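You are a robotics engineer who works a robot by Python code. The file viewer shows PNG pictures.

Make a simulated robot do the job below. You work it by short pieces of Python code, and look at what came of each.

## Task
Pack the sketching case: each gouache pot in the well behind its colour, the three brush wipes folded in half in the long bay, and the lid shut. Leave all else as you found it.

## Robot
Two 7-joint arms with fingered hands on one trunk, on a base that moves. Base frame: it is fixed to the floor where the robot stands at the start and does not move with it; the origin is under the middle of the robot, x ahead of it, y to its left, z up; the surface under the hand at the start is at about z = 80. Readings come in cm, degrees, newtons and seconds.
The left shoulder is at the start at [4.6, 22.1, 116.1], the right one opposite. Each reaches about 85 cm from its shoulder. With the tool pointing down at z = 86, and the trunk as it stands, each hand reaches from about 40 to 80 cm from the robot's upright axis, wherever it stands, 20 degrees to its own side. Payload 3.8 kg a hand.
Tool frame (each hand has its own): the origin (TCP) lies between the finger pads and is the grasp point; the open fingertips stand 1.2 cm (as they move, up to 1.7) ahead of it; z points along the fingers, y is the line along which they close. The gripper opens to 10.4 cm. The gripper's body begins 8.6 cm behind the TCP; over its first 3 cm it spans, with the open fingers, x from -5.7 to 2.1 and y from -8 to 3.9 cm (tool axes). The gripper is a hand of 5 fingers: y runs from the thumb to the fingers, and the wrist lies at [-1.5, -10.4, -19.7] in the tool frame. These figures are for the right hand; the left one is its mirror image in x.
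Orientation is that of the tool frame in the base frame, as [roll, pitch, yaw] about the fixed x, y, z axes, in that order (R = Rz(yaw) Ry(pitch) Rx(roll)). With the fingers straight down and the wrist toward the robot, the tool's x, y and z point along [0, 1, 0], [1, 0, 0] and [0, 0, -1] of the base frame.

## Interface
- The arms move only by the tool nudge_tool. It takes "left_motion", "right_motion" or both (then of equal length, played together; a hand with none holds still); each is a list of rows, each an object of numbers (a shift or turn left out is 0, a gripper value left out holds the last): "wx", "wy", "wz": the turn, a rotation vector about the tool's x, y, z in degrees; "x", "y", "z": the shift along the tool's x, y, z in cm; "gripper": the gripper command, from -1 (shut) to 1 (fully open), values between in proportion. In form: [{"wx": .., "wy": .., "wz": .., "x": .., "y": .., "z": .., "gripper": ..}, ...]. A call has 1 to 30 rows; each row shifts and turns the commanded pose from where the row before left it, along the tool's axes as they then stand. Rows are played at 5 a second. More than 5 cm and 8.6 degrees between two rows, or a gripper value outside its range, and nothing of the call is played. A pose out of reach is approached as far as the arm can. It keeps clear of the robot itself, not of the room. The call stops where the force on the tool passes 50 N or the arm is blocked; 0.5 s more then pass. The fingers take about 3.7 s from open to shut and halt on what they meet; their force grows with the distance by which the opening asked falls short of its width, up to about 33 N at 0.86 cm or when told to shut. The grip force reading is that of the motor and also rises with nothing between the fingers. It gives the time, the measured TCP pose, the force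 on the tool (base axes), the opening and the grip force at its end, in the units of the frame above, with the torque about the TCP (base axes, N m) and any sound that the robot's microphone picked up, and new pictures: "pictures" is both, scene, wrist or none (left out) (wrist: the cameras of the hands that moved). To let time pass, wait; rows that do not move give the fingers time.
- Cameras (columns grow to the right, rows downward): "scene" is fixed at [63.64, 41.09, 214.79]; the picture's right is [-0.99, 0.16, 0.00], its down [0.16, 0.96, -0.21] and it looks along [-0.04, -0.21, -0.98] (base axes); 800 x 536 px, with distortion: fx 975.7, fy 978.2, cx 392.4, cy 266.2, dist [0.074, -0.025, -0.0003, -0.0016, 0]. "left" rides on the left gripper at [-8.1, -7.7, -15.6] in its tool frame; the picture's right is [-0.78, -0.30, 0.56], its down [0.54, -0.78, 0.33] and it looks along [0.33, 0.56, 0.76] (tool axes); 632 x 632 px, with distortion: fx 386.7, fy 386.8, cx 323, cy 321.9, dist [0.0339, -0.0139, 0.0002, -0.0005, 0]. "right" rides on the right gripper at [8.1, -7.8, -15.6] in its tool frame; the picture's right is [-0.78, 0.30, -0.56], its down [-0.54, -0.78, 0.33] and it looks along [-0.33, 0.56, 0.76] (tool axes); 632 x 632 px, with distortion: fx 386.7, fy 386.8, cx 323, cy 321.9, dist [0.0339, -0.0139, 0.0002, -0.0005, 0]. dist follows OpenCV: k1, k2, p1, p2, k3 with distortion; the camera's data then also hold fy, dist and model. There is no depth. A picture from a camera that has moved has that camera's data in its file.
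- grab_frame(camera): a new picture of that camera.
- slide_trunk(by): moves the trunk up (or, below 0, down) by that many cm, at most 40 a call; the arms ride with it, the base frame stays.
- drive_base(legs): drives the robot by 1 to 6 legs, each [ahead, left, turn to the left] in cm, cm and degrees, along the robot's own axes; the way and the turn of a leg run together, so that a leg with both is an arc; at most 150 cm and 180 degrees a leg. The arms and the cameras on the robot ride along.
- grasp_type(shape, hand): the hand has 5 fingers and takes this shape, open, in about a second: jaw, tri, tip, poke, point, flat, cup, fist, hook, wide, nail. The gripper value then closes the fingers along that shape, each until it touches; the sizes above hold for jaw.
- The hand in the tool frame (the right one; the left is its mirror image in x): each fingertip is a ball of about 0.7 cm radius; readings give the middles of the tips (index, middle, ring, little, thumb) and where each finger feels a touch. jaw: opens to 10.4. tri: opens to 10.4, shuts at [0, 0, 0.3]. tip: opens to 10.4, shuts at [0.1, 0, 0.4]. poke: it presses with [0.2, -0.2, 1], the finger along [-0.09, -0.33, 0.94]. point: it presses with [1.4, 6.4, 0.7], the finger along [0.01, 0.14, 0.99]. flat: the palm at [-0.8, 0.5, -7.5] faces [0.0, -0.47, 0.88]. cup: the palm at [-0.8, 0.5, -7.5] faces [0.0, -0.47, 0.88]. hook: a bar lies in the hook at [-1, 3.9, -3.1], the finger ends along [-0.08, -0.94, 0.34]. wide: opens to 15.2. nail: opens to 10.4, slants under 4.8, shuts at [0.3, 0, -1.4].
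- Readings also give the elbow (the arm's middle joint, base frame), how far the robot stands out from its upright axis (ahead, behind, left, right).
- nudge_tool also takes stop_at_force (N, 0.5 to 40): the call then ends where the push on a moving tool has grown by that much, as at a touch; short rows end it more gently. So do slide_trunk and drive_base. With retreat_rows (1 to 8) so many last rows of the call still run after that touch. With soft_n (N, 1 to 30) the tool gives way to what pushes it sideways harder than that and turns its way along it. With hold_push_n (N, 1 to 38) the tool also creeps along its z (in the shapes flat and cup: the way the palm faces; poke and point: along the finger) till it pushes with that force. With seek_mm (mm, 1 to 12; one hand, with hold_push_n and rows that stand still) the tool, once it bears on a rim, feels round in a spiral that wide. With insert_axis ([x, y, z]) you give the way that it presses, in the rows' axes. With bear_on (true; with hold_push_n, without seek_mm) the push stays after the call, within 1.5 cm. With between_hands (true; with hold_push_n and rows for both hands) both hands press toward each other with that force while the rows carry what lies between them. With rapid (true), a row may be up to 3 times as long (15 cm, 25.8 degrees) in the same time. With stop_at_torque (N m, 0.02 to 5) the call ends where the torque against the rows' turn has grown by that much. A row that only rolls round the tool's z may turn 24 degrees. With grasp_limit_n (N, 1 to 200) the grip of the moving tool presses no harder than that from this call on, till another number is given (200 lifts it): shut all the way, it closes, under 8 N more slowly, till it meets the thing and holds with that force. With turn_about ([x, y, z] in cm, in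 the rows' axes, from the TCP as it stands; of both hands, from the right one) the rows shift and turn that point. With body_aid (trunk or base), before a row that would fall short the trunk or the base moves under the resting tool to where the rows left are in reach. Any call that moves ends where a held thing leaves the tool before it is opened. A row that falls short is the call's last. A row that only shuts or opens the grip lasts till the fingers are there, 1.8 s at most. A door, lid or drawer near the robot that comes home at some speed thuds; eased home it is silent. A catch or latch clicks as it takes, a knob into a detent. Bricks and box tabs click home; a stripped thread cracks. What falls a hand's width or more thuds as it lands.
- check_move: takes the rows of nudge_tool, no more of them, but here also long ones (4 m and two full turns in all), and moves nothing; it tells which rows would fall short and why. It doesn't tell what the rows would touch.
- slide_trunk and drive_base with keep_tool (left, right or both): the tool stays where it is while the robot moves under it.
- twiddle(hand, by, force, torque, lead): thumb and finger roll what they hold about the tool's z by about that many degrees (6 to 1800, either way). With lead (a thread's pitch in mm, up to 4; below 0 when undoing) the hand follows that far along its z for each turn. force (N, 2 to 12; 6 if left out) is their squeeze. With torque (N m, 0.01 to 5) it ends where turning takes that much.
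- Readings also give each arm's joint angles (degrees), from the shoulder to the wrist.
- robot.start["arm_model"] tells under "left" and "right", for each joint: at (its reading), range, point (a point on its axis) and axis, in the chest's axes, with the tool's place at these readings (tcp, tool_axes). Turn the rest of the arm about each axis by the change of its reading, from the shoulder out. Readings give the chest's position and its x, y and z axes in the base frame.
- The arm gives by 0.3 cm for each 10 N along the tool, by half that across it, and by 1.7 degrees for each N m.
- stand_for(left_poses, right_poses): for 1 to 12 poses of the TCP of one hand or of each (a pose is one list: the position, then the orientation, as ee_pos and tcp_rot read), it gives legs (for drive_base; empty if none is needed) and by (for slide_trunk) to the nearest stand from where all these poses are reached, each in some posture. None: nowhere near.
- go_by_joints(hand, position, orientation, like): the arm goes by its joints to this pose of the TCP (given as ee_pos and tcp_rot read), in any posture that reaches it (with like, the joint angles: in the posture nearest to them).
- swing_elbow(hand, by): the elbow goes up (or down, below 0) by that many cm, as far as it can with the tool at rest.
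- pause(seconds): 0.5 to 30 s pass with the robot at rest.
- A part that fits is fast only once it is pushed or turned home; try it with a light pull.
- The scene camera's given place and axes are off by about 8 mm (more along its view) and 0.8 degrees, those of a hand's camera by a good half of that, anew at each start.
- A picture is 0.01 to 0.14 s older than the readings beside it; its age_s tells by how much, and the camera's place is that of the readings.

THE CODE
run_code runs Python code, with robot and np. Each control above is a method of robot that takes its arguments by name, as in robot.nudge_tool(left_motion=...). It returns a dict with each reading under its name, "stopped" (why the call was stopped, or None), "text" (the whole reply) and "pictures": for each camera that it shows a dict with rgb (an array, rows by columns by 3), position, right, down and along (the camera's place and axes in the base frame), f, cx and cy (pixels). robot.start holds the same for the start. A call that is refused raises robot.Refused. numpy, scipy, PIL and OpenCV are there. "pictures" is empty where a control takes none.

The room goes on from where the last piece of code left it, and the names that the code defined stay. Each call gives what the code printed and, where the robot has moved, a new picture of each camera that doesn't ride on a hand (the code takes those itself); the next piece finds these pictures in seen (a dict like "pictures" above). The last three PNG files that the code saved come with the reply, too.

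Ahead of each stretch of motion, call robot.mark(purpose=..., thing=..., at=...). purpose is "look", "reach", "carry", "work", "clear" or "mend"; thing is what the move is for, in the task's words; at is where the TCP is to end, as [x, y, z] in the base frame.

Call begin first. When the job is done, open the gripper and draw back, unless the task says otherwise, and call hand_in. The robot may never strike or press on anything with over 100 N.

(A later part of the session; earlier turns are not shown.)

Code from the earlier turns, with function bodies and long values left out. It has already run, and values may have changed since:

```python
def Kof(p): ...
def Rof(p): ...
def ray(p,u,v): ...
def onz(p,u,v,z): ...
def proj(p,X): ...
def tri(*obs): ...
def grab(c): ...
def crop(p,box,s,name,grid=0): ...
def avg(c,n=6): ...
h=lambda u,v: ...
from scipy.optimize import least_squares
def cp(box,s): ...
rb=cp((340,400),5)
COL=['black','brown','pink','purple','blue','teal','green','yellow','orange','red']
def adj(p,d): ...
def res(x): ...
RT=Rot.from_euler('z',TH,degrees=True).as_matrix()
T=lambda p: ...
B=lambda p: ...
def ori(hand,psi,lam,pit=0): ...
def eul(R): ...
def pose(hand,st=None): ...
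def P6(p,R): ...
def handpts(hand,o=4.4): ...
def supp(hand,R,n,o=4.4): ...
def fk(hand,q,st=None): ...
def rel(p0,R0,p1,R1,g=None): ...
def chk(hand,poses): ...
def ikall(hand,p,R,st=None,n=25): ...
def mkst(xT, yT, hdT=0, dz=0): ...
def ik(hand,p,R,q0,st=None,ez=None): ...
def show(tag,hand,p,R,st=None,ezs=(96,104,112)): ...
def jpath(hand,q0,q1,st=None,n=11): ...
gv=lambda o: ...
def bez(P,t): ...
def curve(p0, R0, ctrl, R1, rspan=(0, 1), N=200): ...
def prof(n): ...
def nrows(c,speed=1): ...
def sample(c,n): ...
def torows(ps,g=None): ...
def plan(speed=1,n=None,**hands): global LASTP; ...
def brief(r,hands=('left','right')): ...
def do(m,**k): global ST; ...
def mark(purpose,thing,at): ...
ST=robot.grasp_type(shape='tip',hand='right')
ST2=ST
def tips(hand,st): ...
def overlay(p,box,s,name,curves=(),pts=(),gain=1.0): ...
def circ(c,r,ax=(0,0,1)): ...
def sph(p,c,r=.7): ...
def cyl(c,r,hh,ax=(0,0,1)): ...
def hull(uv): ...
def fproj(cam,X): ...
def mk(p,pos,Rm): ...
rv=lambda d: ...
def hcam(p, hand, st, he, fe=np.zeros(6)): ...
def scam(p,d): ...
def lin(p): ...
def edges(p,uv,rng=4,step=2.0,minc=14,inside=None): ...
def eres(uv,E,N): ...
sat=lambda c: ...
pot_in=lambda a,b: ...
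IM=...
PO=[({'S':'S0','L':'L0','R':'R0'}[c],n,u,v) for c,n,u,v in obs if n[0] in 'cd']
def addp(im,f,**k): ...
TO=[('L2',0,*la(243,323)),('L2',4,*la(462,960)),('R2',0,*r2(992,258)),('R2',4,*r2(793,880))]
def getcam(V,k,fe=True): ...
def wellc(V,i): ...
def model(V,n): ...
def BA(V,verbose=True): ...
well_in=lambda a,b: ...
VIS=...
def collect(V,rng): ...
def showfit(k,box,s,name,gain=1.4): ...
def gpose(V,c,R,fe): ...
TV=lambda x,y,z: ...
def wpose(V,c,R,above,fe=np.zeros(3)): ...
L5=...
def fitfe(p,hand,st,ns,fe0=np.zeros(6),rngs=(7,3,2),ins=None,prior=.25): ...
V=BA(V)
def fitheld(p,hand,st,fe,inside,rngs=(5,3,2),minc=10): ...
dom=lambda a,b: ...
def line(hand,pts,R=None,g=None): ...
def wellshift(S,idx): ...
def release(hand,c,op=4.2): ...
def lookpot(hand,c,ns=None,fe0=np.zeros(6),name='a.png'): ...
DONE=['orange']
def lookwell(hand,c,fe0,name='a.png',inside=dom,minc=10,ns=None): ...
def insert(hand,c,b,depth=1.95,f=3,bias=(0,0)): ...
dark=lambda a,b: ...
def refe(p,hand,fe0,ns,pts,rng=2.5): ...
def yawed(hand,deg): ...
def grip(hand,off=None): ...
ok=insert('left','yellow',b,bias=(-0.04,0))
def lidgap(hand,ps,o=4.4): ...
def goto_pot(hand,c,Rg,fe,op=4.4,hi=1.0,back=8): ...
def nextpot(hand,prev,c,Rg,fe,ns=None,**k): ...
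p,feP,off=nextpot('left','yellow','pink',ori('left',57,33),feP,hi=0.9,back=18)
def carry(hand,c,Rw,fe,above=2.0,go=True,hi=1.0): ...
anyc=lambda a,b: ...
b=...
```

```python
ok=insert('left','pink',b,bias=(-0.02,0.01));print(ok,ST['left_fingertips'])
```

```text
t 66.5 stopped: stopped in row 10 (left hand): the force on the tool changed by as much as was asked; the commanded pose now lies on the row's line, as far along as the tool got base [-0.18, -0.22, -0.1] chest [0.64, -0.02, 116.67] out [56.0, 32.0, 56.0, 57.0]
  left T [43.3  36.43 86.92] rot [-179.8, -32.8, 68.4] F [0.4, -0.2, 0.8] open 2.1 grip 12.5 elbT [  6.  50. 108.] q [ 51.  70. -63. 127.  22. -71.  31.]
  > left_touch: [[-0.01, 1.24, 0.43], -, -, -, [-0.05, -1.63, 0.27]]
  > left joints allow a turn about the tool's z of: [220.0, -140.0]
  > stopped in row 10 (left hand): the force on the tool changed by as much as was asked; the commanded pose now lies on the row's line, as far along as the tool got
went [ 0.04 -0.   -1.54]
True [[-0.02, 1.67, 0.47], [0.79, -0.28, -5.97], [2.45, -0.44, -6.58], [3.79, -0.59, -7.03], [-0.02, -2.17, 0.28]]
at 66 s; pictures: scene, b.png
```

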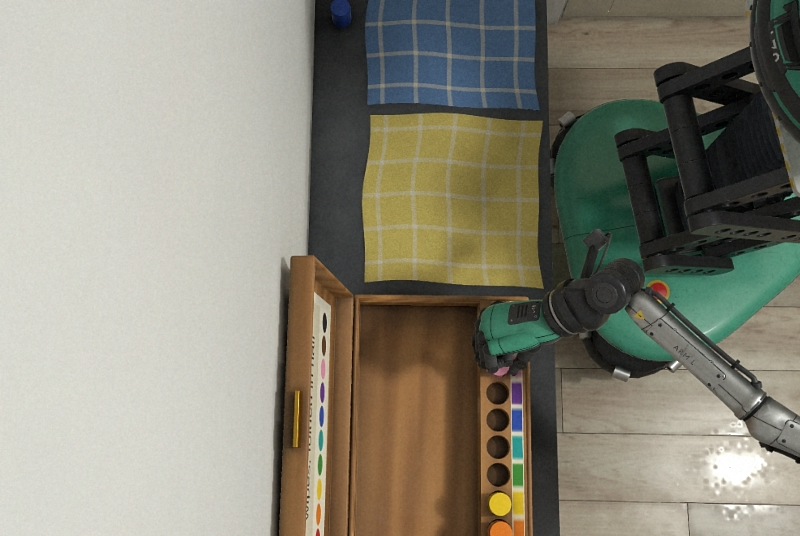

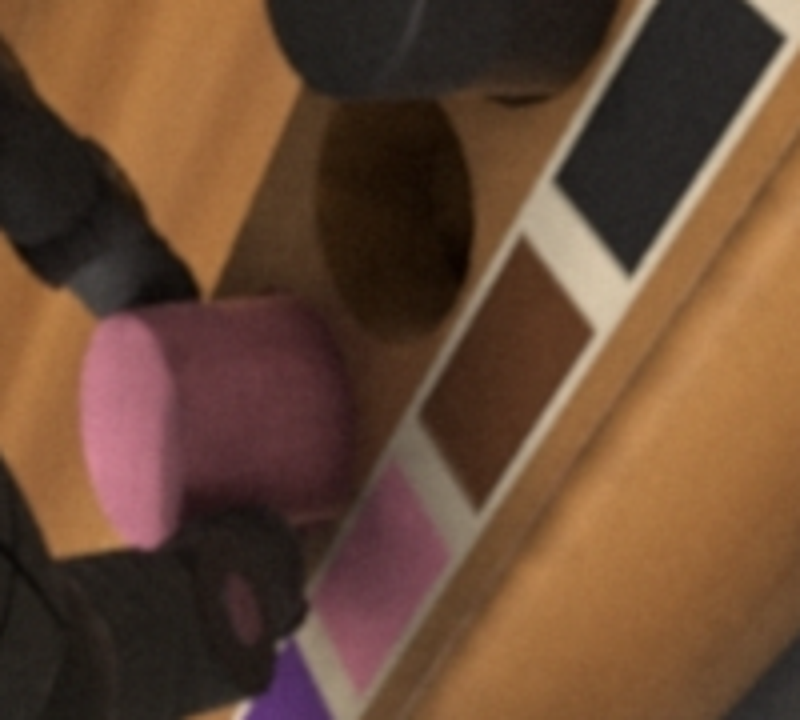

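```python
DONE.append('pink')
c2=getcam(V,'R2');c0=getcam(V,'R0')
print('side edge R2',[T(onz(c2,*h(*a),80.2)) for a in [(1058,1090),(1135,1262)]],'R0',T(onz(c0,*rb(855,748),80.2)),T(onz(c0,*rb(810,1150),80.2)))
def onx(cam,u,v,x):
    o,d=ray(cam,u,v);o=T(o);d=T(d);return o+d*(x-o[0])/d[0]
print('corner line',[onx(c2,*h(*a),68.8) for a in [(1035,520),(1262,358)]],'back wall',[T(onz(c2,*h(*a),80.2)) for a in [(10,692),(400,660),(660,646)]])
cl=getcam(V,'L2',False);pp,R=pose('left',ST2)
for a in [(540,572),(560,600),(595,632),(640,690),(410,515)]:
    o,d=ray(cl,*h(*a));o=R.T@(o-pp);d=R.T@d;print('index outline',[(o+d*(x-o[0])/d[0]).round(1) for x in (-1.2,-0.5)])
c5=getcam(V,'L5');print('left things',[T(onz(c5,*h(*a),z)).round(0) for a,z in [((715,1040),0),((620,1122),40),((620,1122),80),((312,1192),40),((312,1192),80)]],T(onz(getcam(V,'L0'),*h(400,1200),0)))
for k_,pts in {'L5':[(1064,583),(1185,462),(1246,509),(1112,632),(947,704),(1037,611),(1080,659),(981,749)]}.items():
    print([T(onz(c5,*h(*a),V['well'][4])-wellc(V,5 if i<4 else 6)) for i,a in enumerate(pts)])
V['sw']=np.array([-2.45,0,0.68,1.4,0.03,0.0])
_model=model
def model(V,n):
    if n[0]!='s': return _model(V,n)
    i=COL.index(n[1:]);dx,dy,wx,wy,dz,dp=V['sw'];A=RT@rv([0,0,V['well'][2]])
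    t=np.linspace(-1,1,5);Q=np.r_[np.c_[t,t*0-1],np.c_[t,t*0+1],np.c_[t*0-1,t],np.c_[t*0+1,t]]*[wx,wy]+[dx,dy+dp*(i-4.5)]
    return wellc(V,i)+np.c_[Q,np.full(len(Q),dz)]@A.T
overlay(L5,(340,200,632,500),4,'a.png',[hull(fproj(c5,model(V,'s'+c))) for c in COL[4:]])
```

```text
side edge R2 [array([ 42.4 , -54.67,  80.2 ]), array([ 35.03, -55.07,  80.2 ])] R0 [ 68.16 -54.98  80.2 ] [ 54.61 -55.11  80.2 ]
corner line [array([ 68.8 , -56.73,  91.58]), array([ 68.8 , -56.34, 102.92])] back wall [array([ 68.68, -12.47,  80.2 ]), array([ 68.73, -26.24,  80.2 ]), array([ 68.34, -39.68,  80.2 ])]
index outline [array([-1.2,  4.7, -3.6]), array([-0.5,  5.9, -2.4])]
index outline [array([-1.2,  4.1, -3.1]), array([-0.5,  5.2, -1.9])]
index outline [array([-1.2,  3.6, -2. ]), array([-0.5,  4.7, -0.6])]
index outline [array([-1.2,  2.3, -0.7]), array([-0.5,  3.3,  0.8])]
index outline [array([-1.2,  4. , -7.7]), array([-0.5,  5.1, -6.9])]
left things [array([ 69., 192.,   0.]), array([ 55., 163.,  40.]), array([41., 83., 80.]), array([114., 442.,  40.]), array([ 60., 176.,  80.])] [ 12.89 192.77   0.  ]
[array([-1.84,  1.38,  0.  ]), array([-1.85, -1.39,  0.  ]), array([-3.14, -1.38,  0.  ]), array([-3.15,  1.39,  0.  ]), array([-1.9 ,  1.42,  0.  ]), array([-1.87, -1.38,  0.  ]), array([-3.14, -1.36,  0.  ]), array([-3.12,  1.41,  0.  ])]
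at 66 s; pictures: a.png
```

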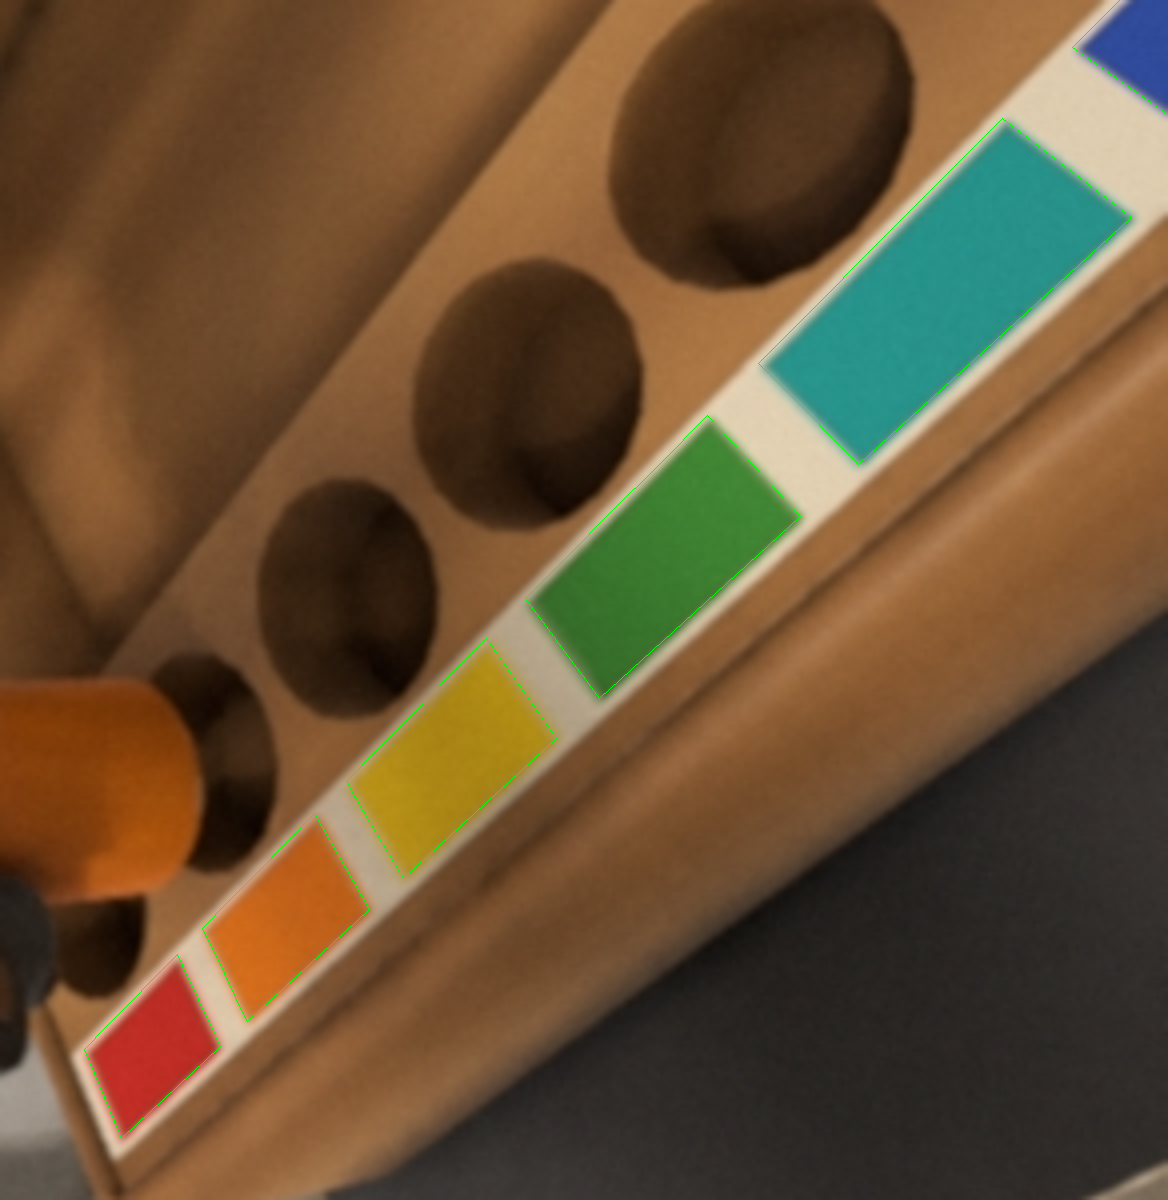

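```python
sw_in=lambda a,b:b.min()>a.min()+15 and sat(b)<0.42
def insf(n): return well_in if n[0]=='w' else sw_in if n[0]=='s' else ((lambda a,b:a.sum()<b.sum()) if n=='pblack' else pot_in)
def collect(V,rng):
    out=[]
    for k,ns in VIS.items():
        cam=getcam(V,k)
        for n in ns:
            E,N=edges(IM[k][0],fproj(cam,model(V,n)),min(rng,1.5) if n[0]=='s' and k!='L5' else rng,2.0,8 if n=='pblack' else 12,insf(n))
            if n[0]=='s' and len(E):
                C=fproj(cam,model(V,n)[[0,4,5,9]]);kk=np.linalg.norm(E[:,None]-C[None],axis=2).min(1)>3;E,N=E[kk],N[kk]
            if len(E)>6: out.append((k,n,E,N))
    return out
V['sw']=np.array([-2.48,0,0.63,1.38,0.03,0.0])
VIS['L5']+=['steal','sgreen','syellow','sorange','sred'];VIS['S0']+=['s'+c for c in COL[:8]]
EO=collect(V,2);V=BA(V,False);print(V['sw'],V['well'],V['pgreen'],V['right'],V['feR2'])
def handpts(hand,o=4.4):
    s=-1 if hand=='right' else 1
    P=np.array([[0,o/2+.7,.3,.75],[-.2,o/2+1.3,-1.2,.85],[-.5,3.6+o/6,-3.0,.95],[-1.1,3.2,-7.7,1.1],[1.0,3.5,-4.6,.95],[3,2.9,-5.2,.9],[4.6,2.2,-6.2,.85],[4.6,1.8,-9.5,1.2],[4,-5,-14,2],[1.5,-10.4,-19.7,5],[0,-o/2-.7,.25,.75],[0,-4,-2.5,1],[-.3,-4.8,-6,1.3],[-.5,-4,-10,2],[-8.1,-7.7,-15.6,3.5]])
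    P[:,0]*=s; return P
for psi,lam in [(-60,-18),(-70,-16),(-72,-18),(-75,-20),(-80,-22)]:
    R_=ori('right',psi,lam);print(psi,lam,supp('right',R_,[1,0,0]),supp('right',R_,[0,-1,0]))
RgG=ori('right',-73,-18);gG=gpose(V,'green',RgG,V['feR2']);hov=gG+TV(-1,2,5.5)
pl=pose('left')[0]
def both():
    pl=pose('left')[0]
    return plan(left=dict(ctrl=[pl+TV(0,0,9),TV(45,40,100),TV(46,50,100)],R=ori('left',10,8),rspan=(0.2,1)),right=dict(ctrl=[TV(61,-40,96),hov],R=RgG,rspan=(0,0.85)),speed=0.75)
m=both();print(len(m['left_motion']),robot.check_move(**m)['text'])
print([(round(68.85-T(p)[0]-supp('right',R,[1,0,0])[0],1),round(55+T(p)[1]-supp('right',R,[0,-1,0])[0],1)) for p,R in LASTP['right']])
```

```text
[-2.5  -0.02  0.65  1.4   0.06  0.  ] [42.85 29.72 -0.42  3.49 85.4   1.5 ] [ 63.81 -48.5 ] [-0.29  0.37  0.   -0.15  0.66 -0.14] [-0.14 -0.21 -0.14 -0.18  0.3  -0.04]
-60 -18 (2.73, 2) (6.41, 7)
-70 -16 (4.14, 14) (5.3, 7)
-72 -18 (3.86, 14) (5.21, 2)
-75 -20 (3.71, 14) (5.28, 2)
-80 -22 (3.8, 14) (5.33, 2)
10 every row is in reach
left fingertips at the last pose, as now bent (base frame): [[55.2, 41.1, 99.6], [53.3, 41.6, 105.9], [53.8, 43.1, 106.9], [53.9, 44.3, 107.4], [51.7, 42.3, 99.7]]
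right fingertips at the last pose, as now bent (base frame): [[54.7, -59.1, 88.8], [51.8, -56.1, 93.3], [50.0, -56.0, 93.6], [48.8, -56.1, 93.8], [53.9, -53.2, 88.8]]
[(np.float64(6.4), np.float64(19.4)), (np.float64(6.3), np.float64(18.6)), (np.float64(6.1), np.float64(17.1)), (np.float64(5.8), np.float64(14.9)), (np.float64(5.6), np.float64(12.8)), (np.float64(5.3), np.float64(10.9)), (np.float64(5.0), np.float64(9.0)), (np.float64(3.8), np.float64(7.4)), (np.float64(2.7), np.float64(5.8)), (np.float64(2.2), np.float64(4.2)), (np.float64(2.0), np.float64(3.4))]
at 66 s; pictures: scene
```

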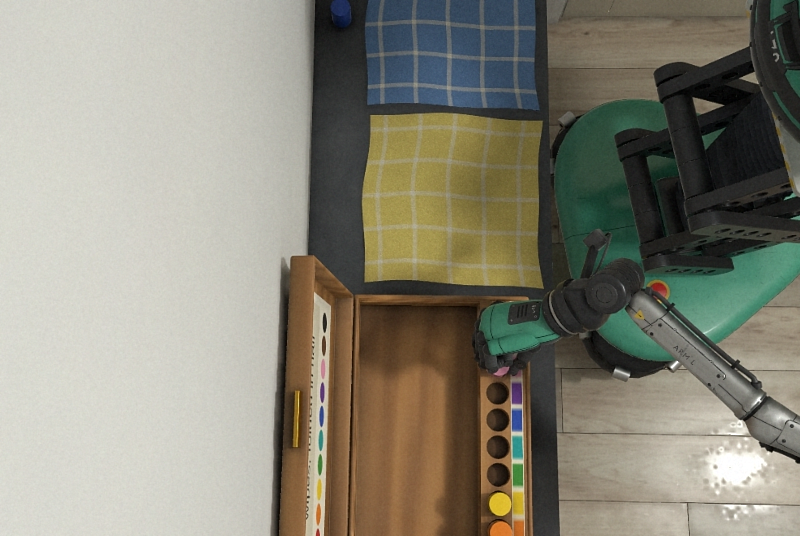

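```python
release('left','pink')
m=both();mark('reach','green gouache pot',hov);do(m)
R3=avg('right');ST3=ST
fe,ee,rms=fitfe(R3,'right',ST,['pgreen'],V['feR2'],rngs=(9,4,2));cam=hcam(R3,'right',ST,V['right'],fe);print(fe,rms)
overlay(R3,(0,0,632,632),2,'a.png',[sph(cam,t+fe[:3]) for t in tips('right',ST)[[0,4]]]+[hull(fproj(cam,model(V,'pgreen')))]+[fproj(cam,np.array([TV(x,-55,80.2) for x in np.linspace(50,68.8,20)]+[TV(68.8,y,80.2) for y in np.linspace(-55,-40,20)]))],gain=2)
```

```text
t 68.2 stopped: None base [-0.19, -0.22, -0.1] chest [0.65, -0.01, 116.67] out [56.0, 32.0, 56.0, 57.0]
  left T [43.29 36.46 86.87] rot [-179.8, -32.8, 68.4] F [0.2, -0.1, -0.1] open 4.03 grip 0.0 elbT [  6.  50. 108.] q [ 51.  70. -63. 127.  22. -71.  31.]
  > left_mean force: [0.19, -0.18, 0.26]
  > right_mean force: [0.04, 0.88, -0.23]
  > left joints allow a turn about the tool's z of: [220.0, -140.0]
t 71.0 stopped: None base [-0.19, -0.22, -0.1] chest [0.64, -0.01, 116.67] out [58.0, 32.0, 57.0, 62.0]
  left T [ 45.91  49.96 100.09] rot [-179.9, -8.3, 70.3] F [0.2, -0.3, -0.1] open 4.0 grip 0.1 elbT [  3.  52. 114.] q [ 62.  80. -45. 100.  80. -64.  -4.]
  right T [ 62.76 -46.37  89.07] rot [-179.9, -17.8, 7.3] F [-0.4, 0.7, 0.5] open 4.38 grip 0.0 elbT [ 22. -47. 114.] q [  86.   78.  -91.   89. -133.   69.  -68.]
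  > left joints allow a turn about the tool's z of: [150.0, -190.0]
  > right joints allow a turn about the tool's z of: [80.0, -60.0]
[-0.09 -1.32 -0.01  0.01  0.04 -0.01] 0.6265609357324973
at 71 s; pictures: scene, a.png
```

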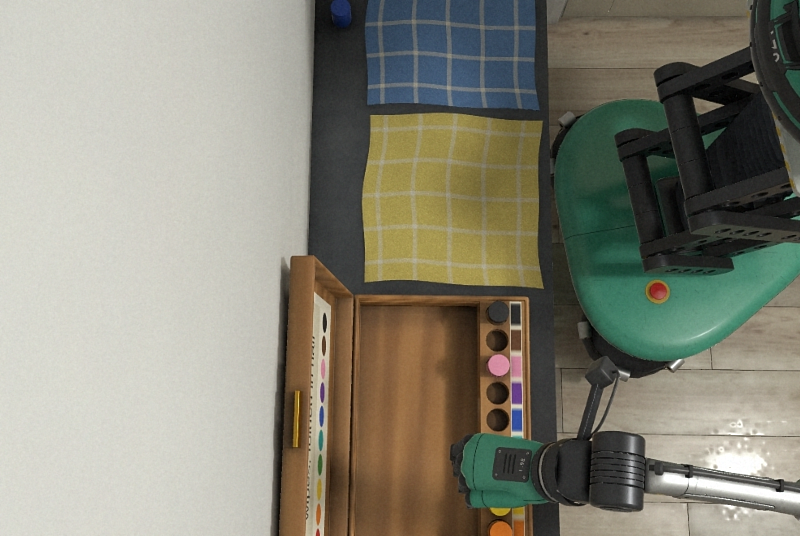

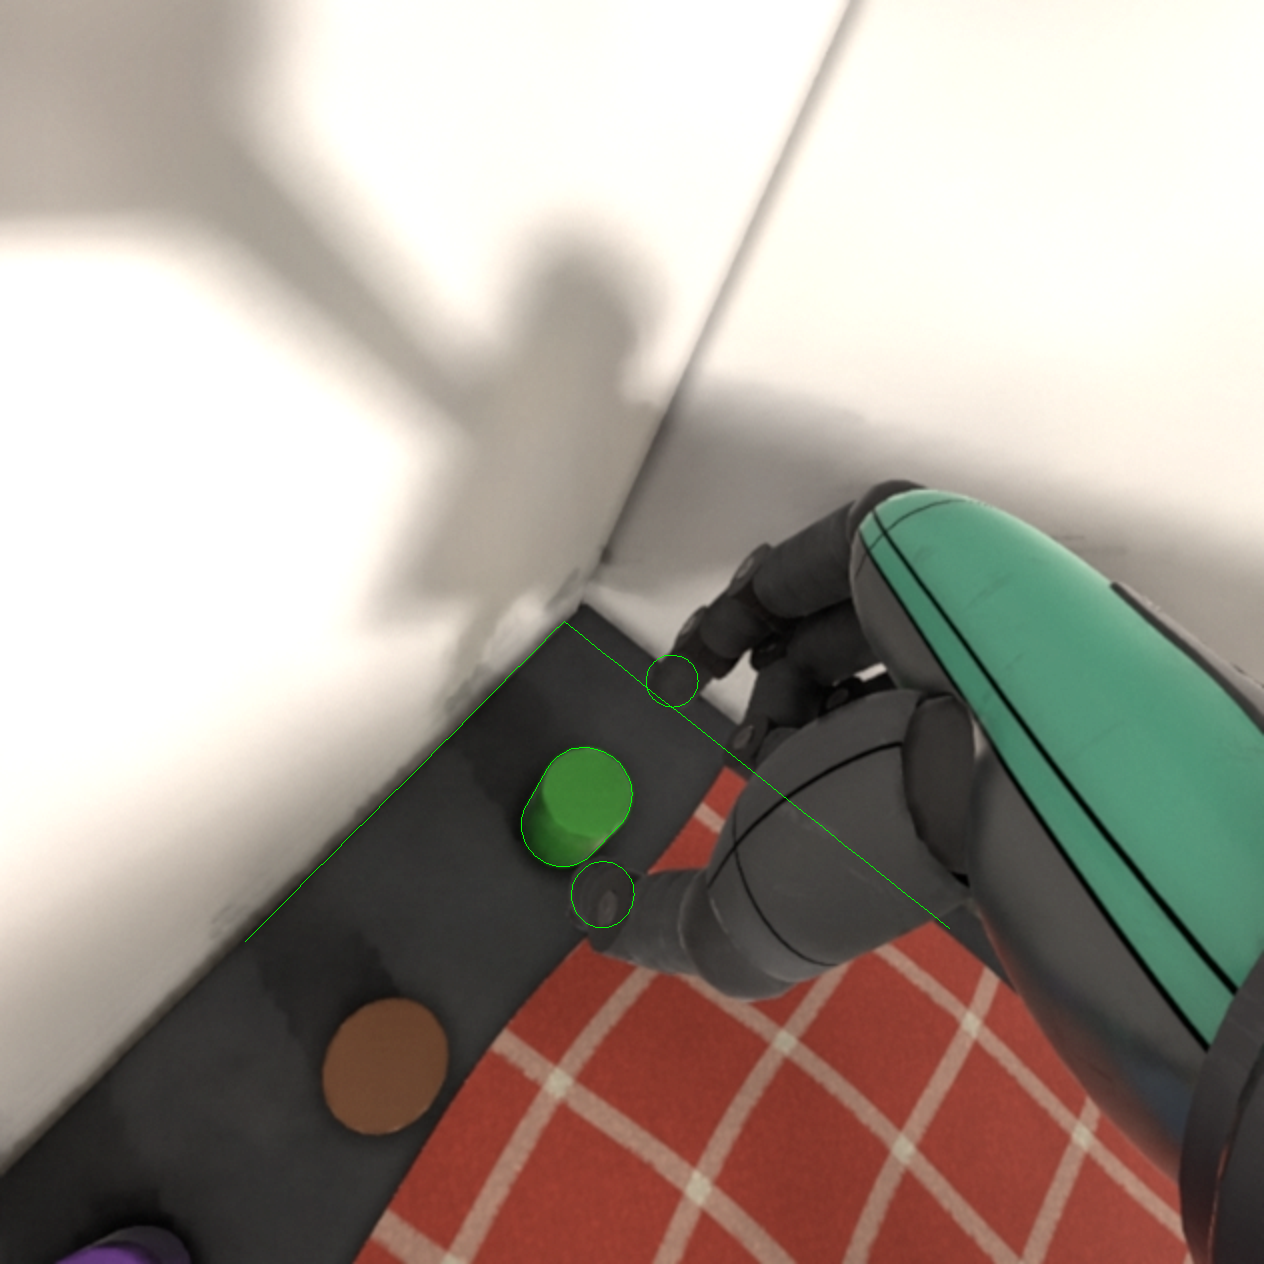

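```python
IM['R3']=(R3,'right',ST3);V['feR3']=V['feR2'].copy();VIS['R3']=['pgreen','pbrown'];VIS['R0']=[n for n in VIS['R0'] if n not in('pgreen','ppurple')]
V['pgreen']=V['pgreen']+T(V['feR2'][:3]-fe[:3])[:2]
addp('R3',h,r20=(558,1084),r21=(697,1188),r31=(786,1043),r32=(904,1149),r42=(970,1024),r43=(1081,1136),rFR=(726,767))
addp('R2',h,r32=(892,1009),r42=(972,997),r43=(1004,1110))
addp('R0',rb,r20=(587,821),r21=(560,988),r31=(650,1078),rFR=(803,960))
for o in PO:
    if o[1] not in V: V[o[1]]=onz(getcam(V,o[0]),o[2],o[3],80.1)
TO+=[]
EO=collect(V,6);V=BA(V,False);EO=collect(V,2);V=BA(V)
showfit('R3',(120,280,420,600),4,'a.png',2)
c3=getcam(V,'R3');print('corner',T(onz(c3,*h(584,603),80.2)),T(onz(c3,*h(1010,985),80.2)),T(V['crFR']),T(V['crFL']))
```

```text
rms 0.3591183945976299
scene [ 0.09  0.43  0.25 -0.03 -0.38  0.15] +- [0.3  0.25 0.29 0.09 0.13 0.12]
left [ 0.15 -0.27 -0.05  0.06  0.3   0.2 ] +- [0.07 0.08 0.14 0.16 0.16 0.14]
right [-0.28  0.39  0.1  -0.13  0.63 -0.27] +- [0.08 0.08 0.14 0.17 0.18 0.17]
zt [80.23] +- [0.15]
zc [80.09] +- [0.15]
zd [92.04] +- [0.14]
pot [1.4  3.68] +- [0.   0.02]
well [42.87 29.72 -0.34  3.49 85.39  1.5 ] +- [0.12 0.12 0.12 0.01 0.16 0.  ]
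feL0 [ 0.06 -0.3   0.1   0.18 -0.05 -0.68] +- [0.14 0.15 0.14 0.16 0.17 0.16]
feR0 [ 0.08 -0.04 -0.   -0.01 -0.1  -0.02] +- [0.12 0.12 0.12 0.16 0.18 0.14]
feL2 [ 0.07  0.21 -0.03  0.06  0.15  0.09] +- [0.11 0.1  0.1  0.14 0.19 0.15]
feR2 [-0.05 -0.13 -0.11 -0.1   0.17 -0.02] +- [0.12 0.12 0.11 0.18 0.19 0.15]
ppink [65.38 19.04] +- [0.14 0.11]
pyellow [65.37 12.9 ] +- [0.13 0.1 ]
pblack [65.45  6.59] +- [0.13 0.1 ]
pred [64.06  0.41] +- [0.13 0.1 ]
porange [63.48 -4.45] +- [0.12 0.1 ]
pblue [ 64.72 -15.65] +- [0.13 0.11]
pteal [ 64.48 -25.59] +- [0.13 0.12]
ppurple [ 64.54 -32.19] +- [0.14 0.14]
pbrown [ 63.16 -38.76] +- [0.14 0.15]
pgreen [ 63.5  -47.34] +- [0.15 0.17]
feL3 [ 0.14  0.25 -0.04 -0.12  0.04  0.01] +- [0.11 0.1  0.11 0.16 0.22 0.18]
feL5 [-0.13  0.09  0.13 -0.06 -0.    0.28] +- [0.13 0.14 0.11 0.15 0.16 0.15]
sw [-2.5  -0.02  0.65  1.4   0.06  0.  ] +- [0.01 0.01 0.   0.01 0.02 0.  ]
feR3 [-0.19 -0.15 -0.08 -0.04  0.21  0.07] +- [0.15 0.15 0.12 0.22 0.18 0.17]
corner [ 68.42 -55.07  80.2 ] [ 46.91 -53.64  80.2 ] [ 60.   -53.32  80.1 ] [ 60.61 -28.67  80.1 ]
at 71 s; pictures: a.png
```

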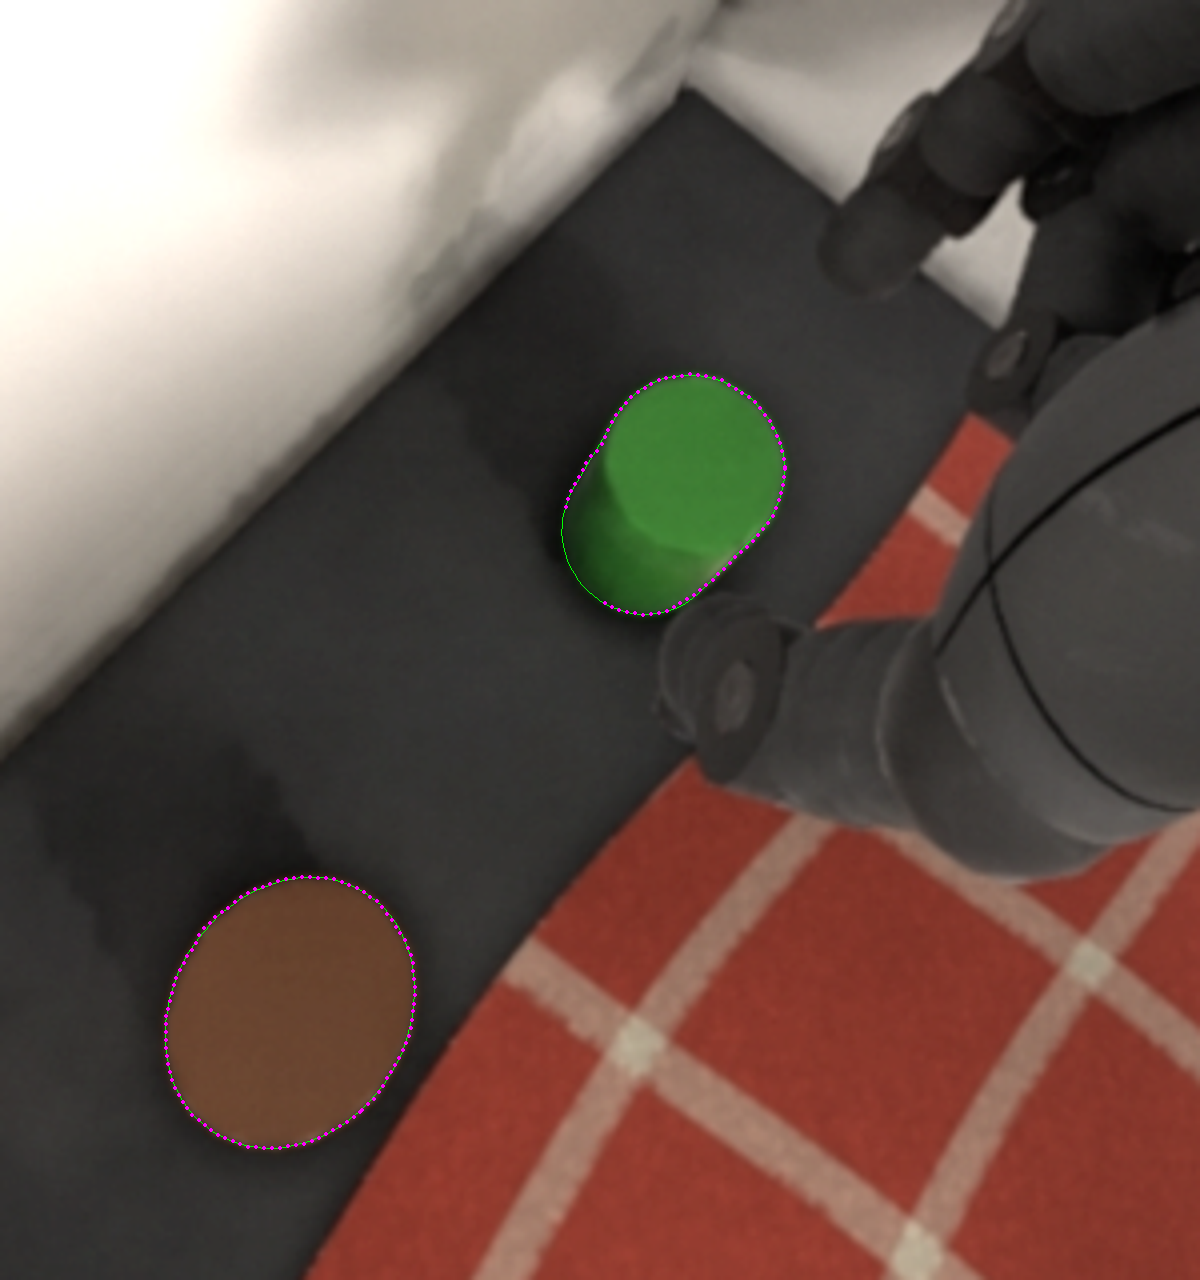

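```python
RgG=ori('right',-66,-18);print(supp('right',RgG,[1,0,0]),supp('right',RgG,[0,-1,0]))
g=gpose(V,'green',RgG,V['feR3'])
mark('reach','green gouache pot',g)
do(plan(speed=0.45,right=dict(ctrl=[g+[0,0,4.3],g+[0,0,3],g],R=RgG,rspan=(0,0.6))))
p,feR,off=lookpot('right','green',['pgreen','pbrown'],V['feR3'])
```

```text
(3.0, 14) (5.82, 7)
t 72.3 stopped: None base [-0.19, -0.22, -0.1] chest [0.66, -0.01, 116.68] out [58.0, 32.0, 57.0, 63.0]
  right T [ 63.69 -47.18  83.54] rot [180.0, -18.1, 14.3] F [-0.3, 0.9, 0.5] open 4.38 grip 0.0 elbT [ 22. -47. 114.] q [  83.   76.  -97.   82. -134.   55.  -70.]
  > right joints allow a turn about the tool's z of: [80.0, -50.0]
fe [-0.23 -0.1  -0.04 -0.12  0.03  0.07] rms 0.31 pot - pinch: T [-0.03 -0.12 -0.01] tool [-0.07  0.1  -0.01]
at 72 s; pictures: scene, a.png
```

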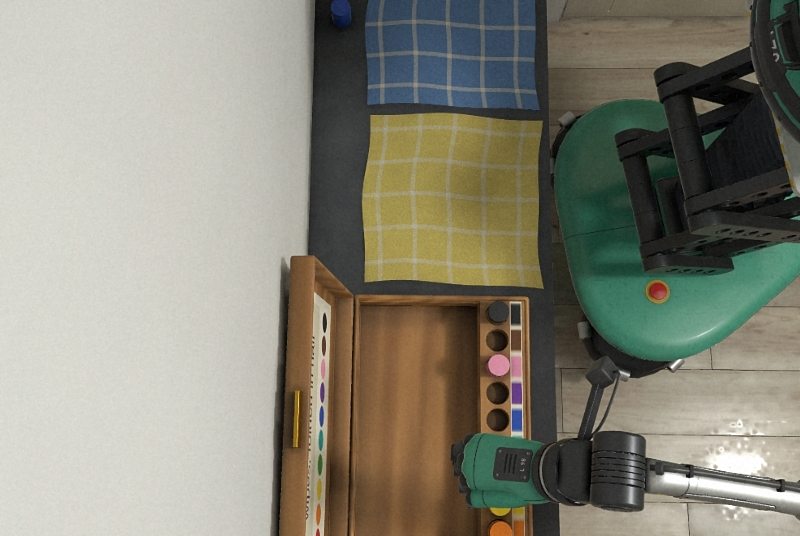

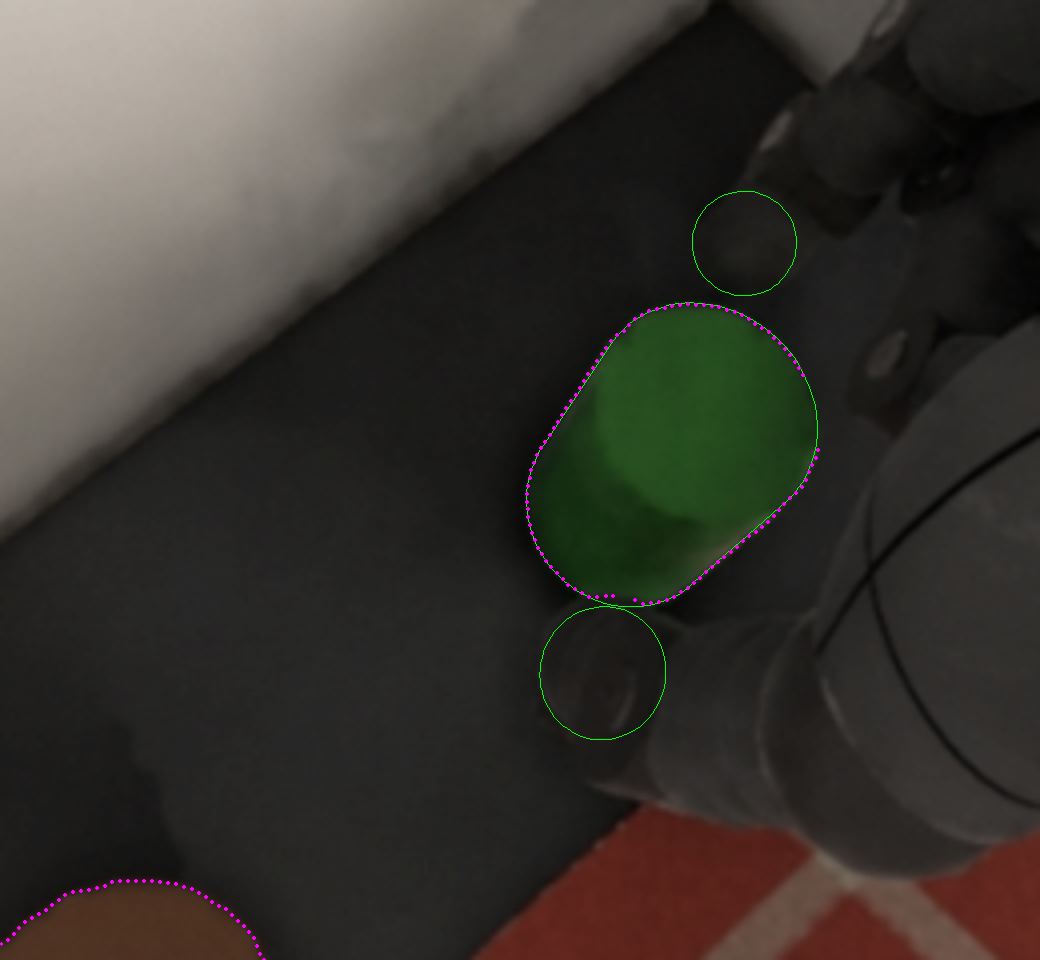

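```python
if grip('right'):
    p0=pose('right')[0];e=TV(59.5,-41,92.5)
    mark('carry','green gouache pot',wpose(V,'green',RgG,2))
    do(plan(speed=0.8,right=dict(ctrl=[p0+TV(0,0,5),p0+TV(-2,2,8.5),e],R=yawed('right',12),rspan=(0.2,1))))
    if ST['stopped'] is None:
        x,y,hd=ST['robot x, y, heading'];d=rv([0,0,-hd])@(TV(1.5,21,0)-[x,y,0]);print(d)
        ST=robot.drive_base(legs=[[float(d[0]),float(d[1]),0.0]]);brief(ST);print(T([*ST['robot x, y, heading'][:2],0]))
```

```text
t 74.0 stopped: None base [-0.19, -0.22, -0.1] chest [0.65, -0.01, 116.68] out [58.0, 32.0, 57.0, 63.0]
  right T [ 63.67 -47.2   83.54] rot [-180.0, -18.0, 14.2] F [-0.1, 0.8, 0.5] open 2.5 grip 12.1 elbT [ 22. -47. 114.] q [  83.   76.  -97.   82. -134.   55.  -70.]
  > left_mean force: [0.13, -0.22, -0.15]
  > right_mean force: [-0.17, 0.76, 0.52]
  > right_touch: [[0.14, 1.48, 0.44], -, -, -, [0.01, -1.29, 0.3]]
  > right joints allow a turn about the tool's z of: [80.0, -50.0]
t 75.4 stopped: None base [-0.19, -0.22, -0.1] chest [0.64, 0.0, 116.68] out [58.0, 32.0, 57.0, 57.0]
  right T [ 59.43 -41.01  92.55] rot [179.5, -18.1, 26.6] F [-0.2, 0.9, -0.5] open 2.48 grip 12.5 elbT [ 17. -49. 116.] q [  89.   88.  -90.  106. -132.   64.  -81.]
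  > right_touch: [[0.14, 1.52, 0.44], -, -, -, [0.02, -1.35, 0.3]]
  > right joints allow a turn about the tool's z of: [150.0, -50.0]
[ 5.15 20.68  0.  ]
t 77.8 stopped: None base [5.11, 21.29, -0.5] chest [5.83, 21.31, 116.66] out [58.0, 36.0, 57.0, 57.0]
  left T [ 47.53  71.71 100.11] rot [-179.9, -8.4, 70.2] F [0.0, -0.2, -0.2] open 4.0 grip 0.0 elbT [  5.  74. 114.] q [ 62.  80. -45. 100.  80. -64.  -4.]
  right T [ 60.85 -19.32  92.49] rot [179.8, -18.2, 26.3] F [-0.1, 1.1, -0.3] open 2.48 grip 12.2 elbT [ 18. -27. 116.] q [  89.   88.  -90.  105. -131.   64.  -81.]
  > right_touch: [[0.08, 1.54, 0.39], -, -, -, [-0.06, -1.3, 0.34]]
[ 1.47 21.84  0.  ]
at 78 s; pictures: scene
```

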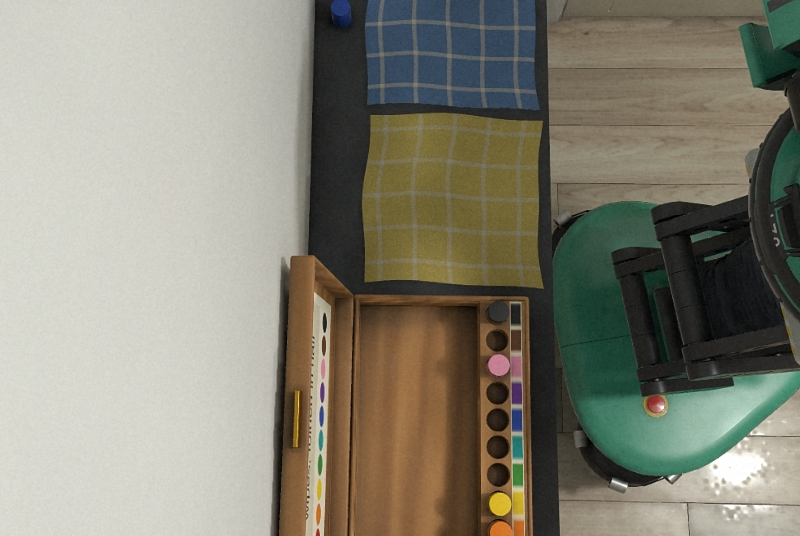

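```python
def lookwell(hand,c,fe0,ns,name='a.png',inside=anyc,minc=10):
    p=avg(hand);i=COL.index(c);fe=np.array(fe0,float)
    for rg in (9,4,2):
        cam=hcam(p,hand,ST,V[hand],fe);ee=[]
        for n in ns:
            E,N=edges(p,fproj(cam,model(V,n)),min(rg,5) if n[0]=='s' else rg,2.0,12,(lambda a,b:well_in(a,b) and sat(b)>.3 and b[0]>b[1]>b[2] and a[0]>=a[1]>=a[2]-3) if n[0]=='w' else sw_in)
            if n[0]=='s' and len(E):
                C=fproj(cam,model(V,n)[[0,4,5,9]]);kk=np.linalg.norm(E[:,None]-C[None],axis=2).min(1)>3;E,N=E[kk],N[kk]
            if len(E)>6: ee.append((model(V,n),E,N))
        def f(x):
            cam=hcam(p,hand,ST,V[hand],x)
            return np.concatenate([eres(fproj(cam,M),E,N)/(0.3*np.sqrt(len(E)/8)) for M,E,N in ee]+[(x-np.r_[fe0[:3],0,0,0])/.3])
        s=least_squares(f,fe,loss='soft_l1',f_scale=0.5);fe=s.x
    b,ax,x,E,cam=fitheld(p,hand,ST,fe,inside,minc=minc)
    print('fe',fe,'rms %.2f'%np.sqrt(np.mean(s.fun**2)),[len(e[1]) for e in ee],'held x',x,'bottom-well',T(b-wellc(V,i)))
    overlay(p,(60,220,460,620),3,name,[hull(fproj(cam,model(V,n))) for n in ns+['w'+c]]+[hull(fproj(cam,cyl(b,*V['pot'],ax)))],list(E)+[e for M,E2,N in ee for e in E2],gain=1.4)
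    return p,fe,b
Rw=yawed('right',84);w=wpose(V,'green',Rw,2.4,np.array([-.1,-.1,0]));p0=pose('right')[0]
m=plan(right=dict(ctrl=[p0+TV(-5,10,3),w+TV(6,-22,7),w+TV(1,-3,7),w+TV(0,0,4),w],R=Rw,rspan=(0,0.9)))
print(lidgap('right',LASTP['right']),[T(p).round(1).tolist() for p,R in LASTP['right'][-6:]]);ck=robot.check_move(**m)['text'];print(ck)
if ck.startswith('every'):
    mark('carry','green gouache pot',w);do(m)
    p,feRW,b=lookwell('right','green',np.array([-.1,-.1,0,0,0,0]),['syellow','sorange','sred','wteal'])
```

```text
10.0 [[46.8, 35.8, 96.7], [45.8, 40.1, 96.4], [44.8, 44.3, 95.8], [43.8, 48.3, 94.6], [43.2, 50.4, 92.5], [43.1, 50.7, 91.0]]
every row is in reach
right fingertips at the last pose, as now bent (base frame): [[52.9, 43.7, 90.7], [51.8, 40.2, 96.4], [52.2, 38.5, 96.5], [52.5, 37.3, 96.5], [49.4, 42.3, 90.8]]
t 82.0 stopped: None base [5.11, 21.28, -0.5] chest [5.84, 21.38, 116.65] out [58.0, 36.0, 57.0, 35.0]
  right T [43.18 50.77 90.96] rot [-180.0, -18.2, 110.2] F [0.5, 0.1, -0.7] open 2.45 grip 12.0 elbT [ 38.   6. 111.] q [  88.    5.  -92.   91. -130.   59.  -99.]
  > right_touch: [[0.13, 1.41, 0.4], -, -, -, [0.01, -1.26, 0.26]]
  > right joints allow a turn about the tool's z of: [70.0, -40.0]
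fe [ 0.05 -0.15 -0.09 -0.05 -0.02  0.37] rms 0.33 [18, 55, 52, 49] held x [ 0.15 -0.13 -0.02  0.57  0.25] bottom-well [0.39 0.08 2.25]
at 82 s; pictures: scene, a.png
```

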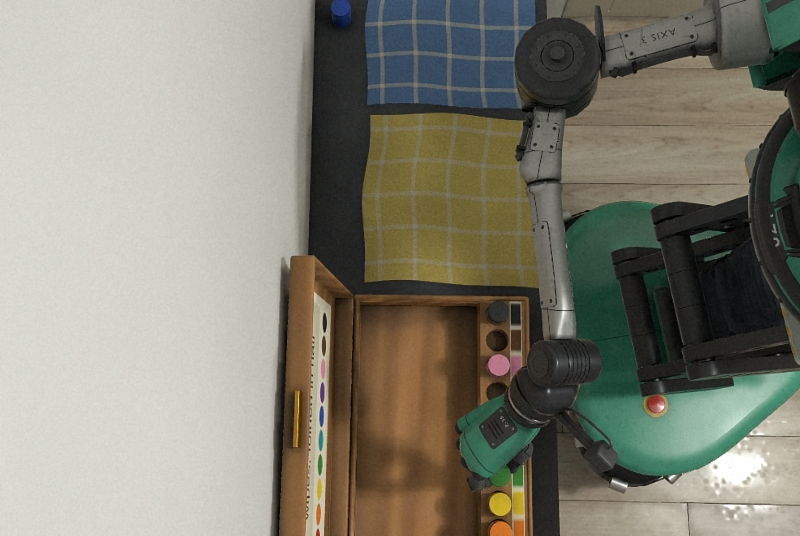

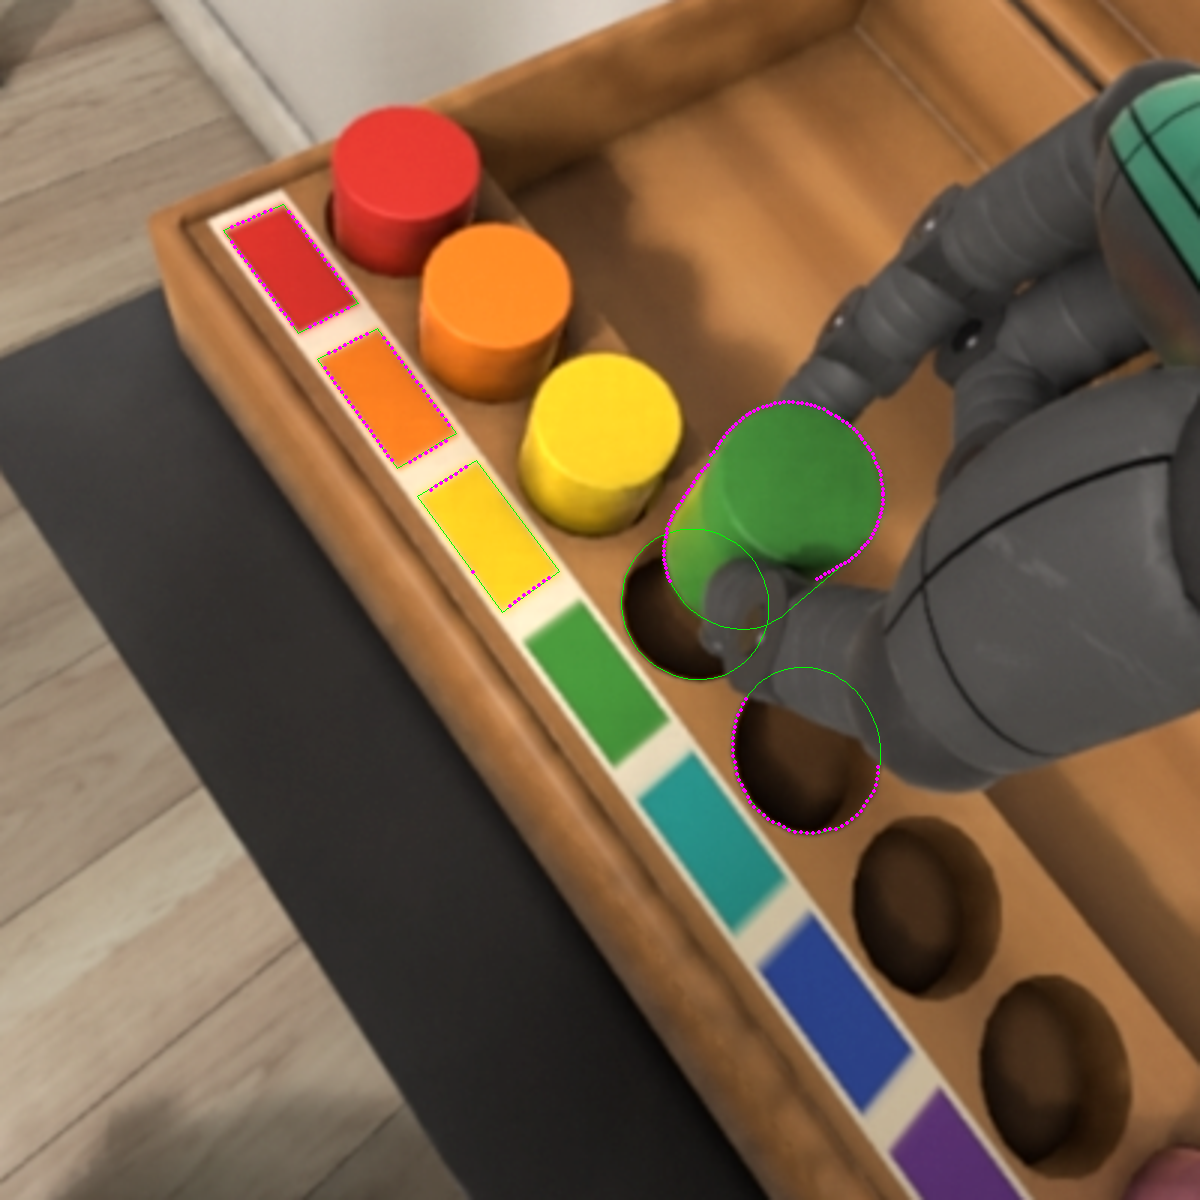

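```python
p,feRW,b=lookwell('right','green',feRW,['sorange','sred','sgreen','steal','sblue','wteal','wblue','wpurple','wgreen'])
IM['R4']=(p,'right',ST);V['feR4']=feRW.copy()
ok=insert('right','green',b);print(ok)
```

```text
fe [ 0.06 -0.15 -0.09 -0.07  0.04  0.37] rms 0.22 [53, 52, 62, 67, 73, 49, 88, 94, 38] held x [ 0.15 -0.13 -0.02  0.55  0.32] bottom-well [0.39 0.08 2.25]
t 84.8 stopped: stopped in row 10 (right hand): the force on the tool changed by as much as was asked; the commanded pose now lies on the row's line, as far along as the tool got base [5.11, 21.28, -0.5] chest [5.83, 21.39, 116.65] out [58.0, 36.0, 57.0, 35.0]
  right T [42.83 50.75 87.23] rot [-180.0, -18.2, 110.2] F [0.9, 0.4, -0.6] open 2.45 grip 12.6 elbT [ 38.   6. 110.] q [  85.    4.  -95.   89. -135.   56.  -96.]
  > right_touch: [[0.04, 1.49, 0.41], -, -, -, [-0.09, -1.3, 0.31]]
  > right joints allow a turn about the tool's z of: [70.0, -40.0]
  > stopped in row 10 (right hand): the force on the tool changed by as much as was asked; the commanded pose now lies on the row's line, as far along as the tool got
went [ 0.04  0.06 -1.48]
True
at 85 s; pictures: scene, a.png, b.png
```

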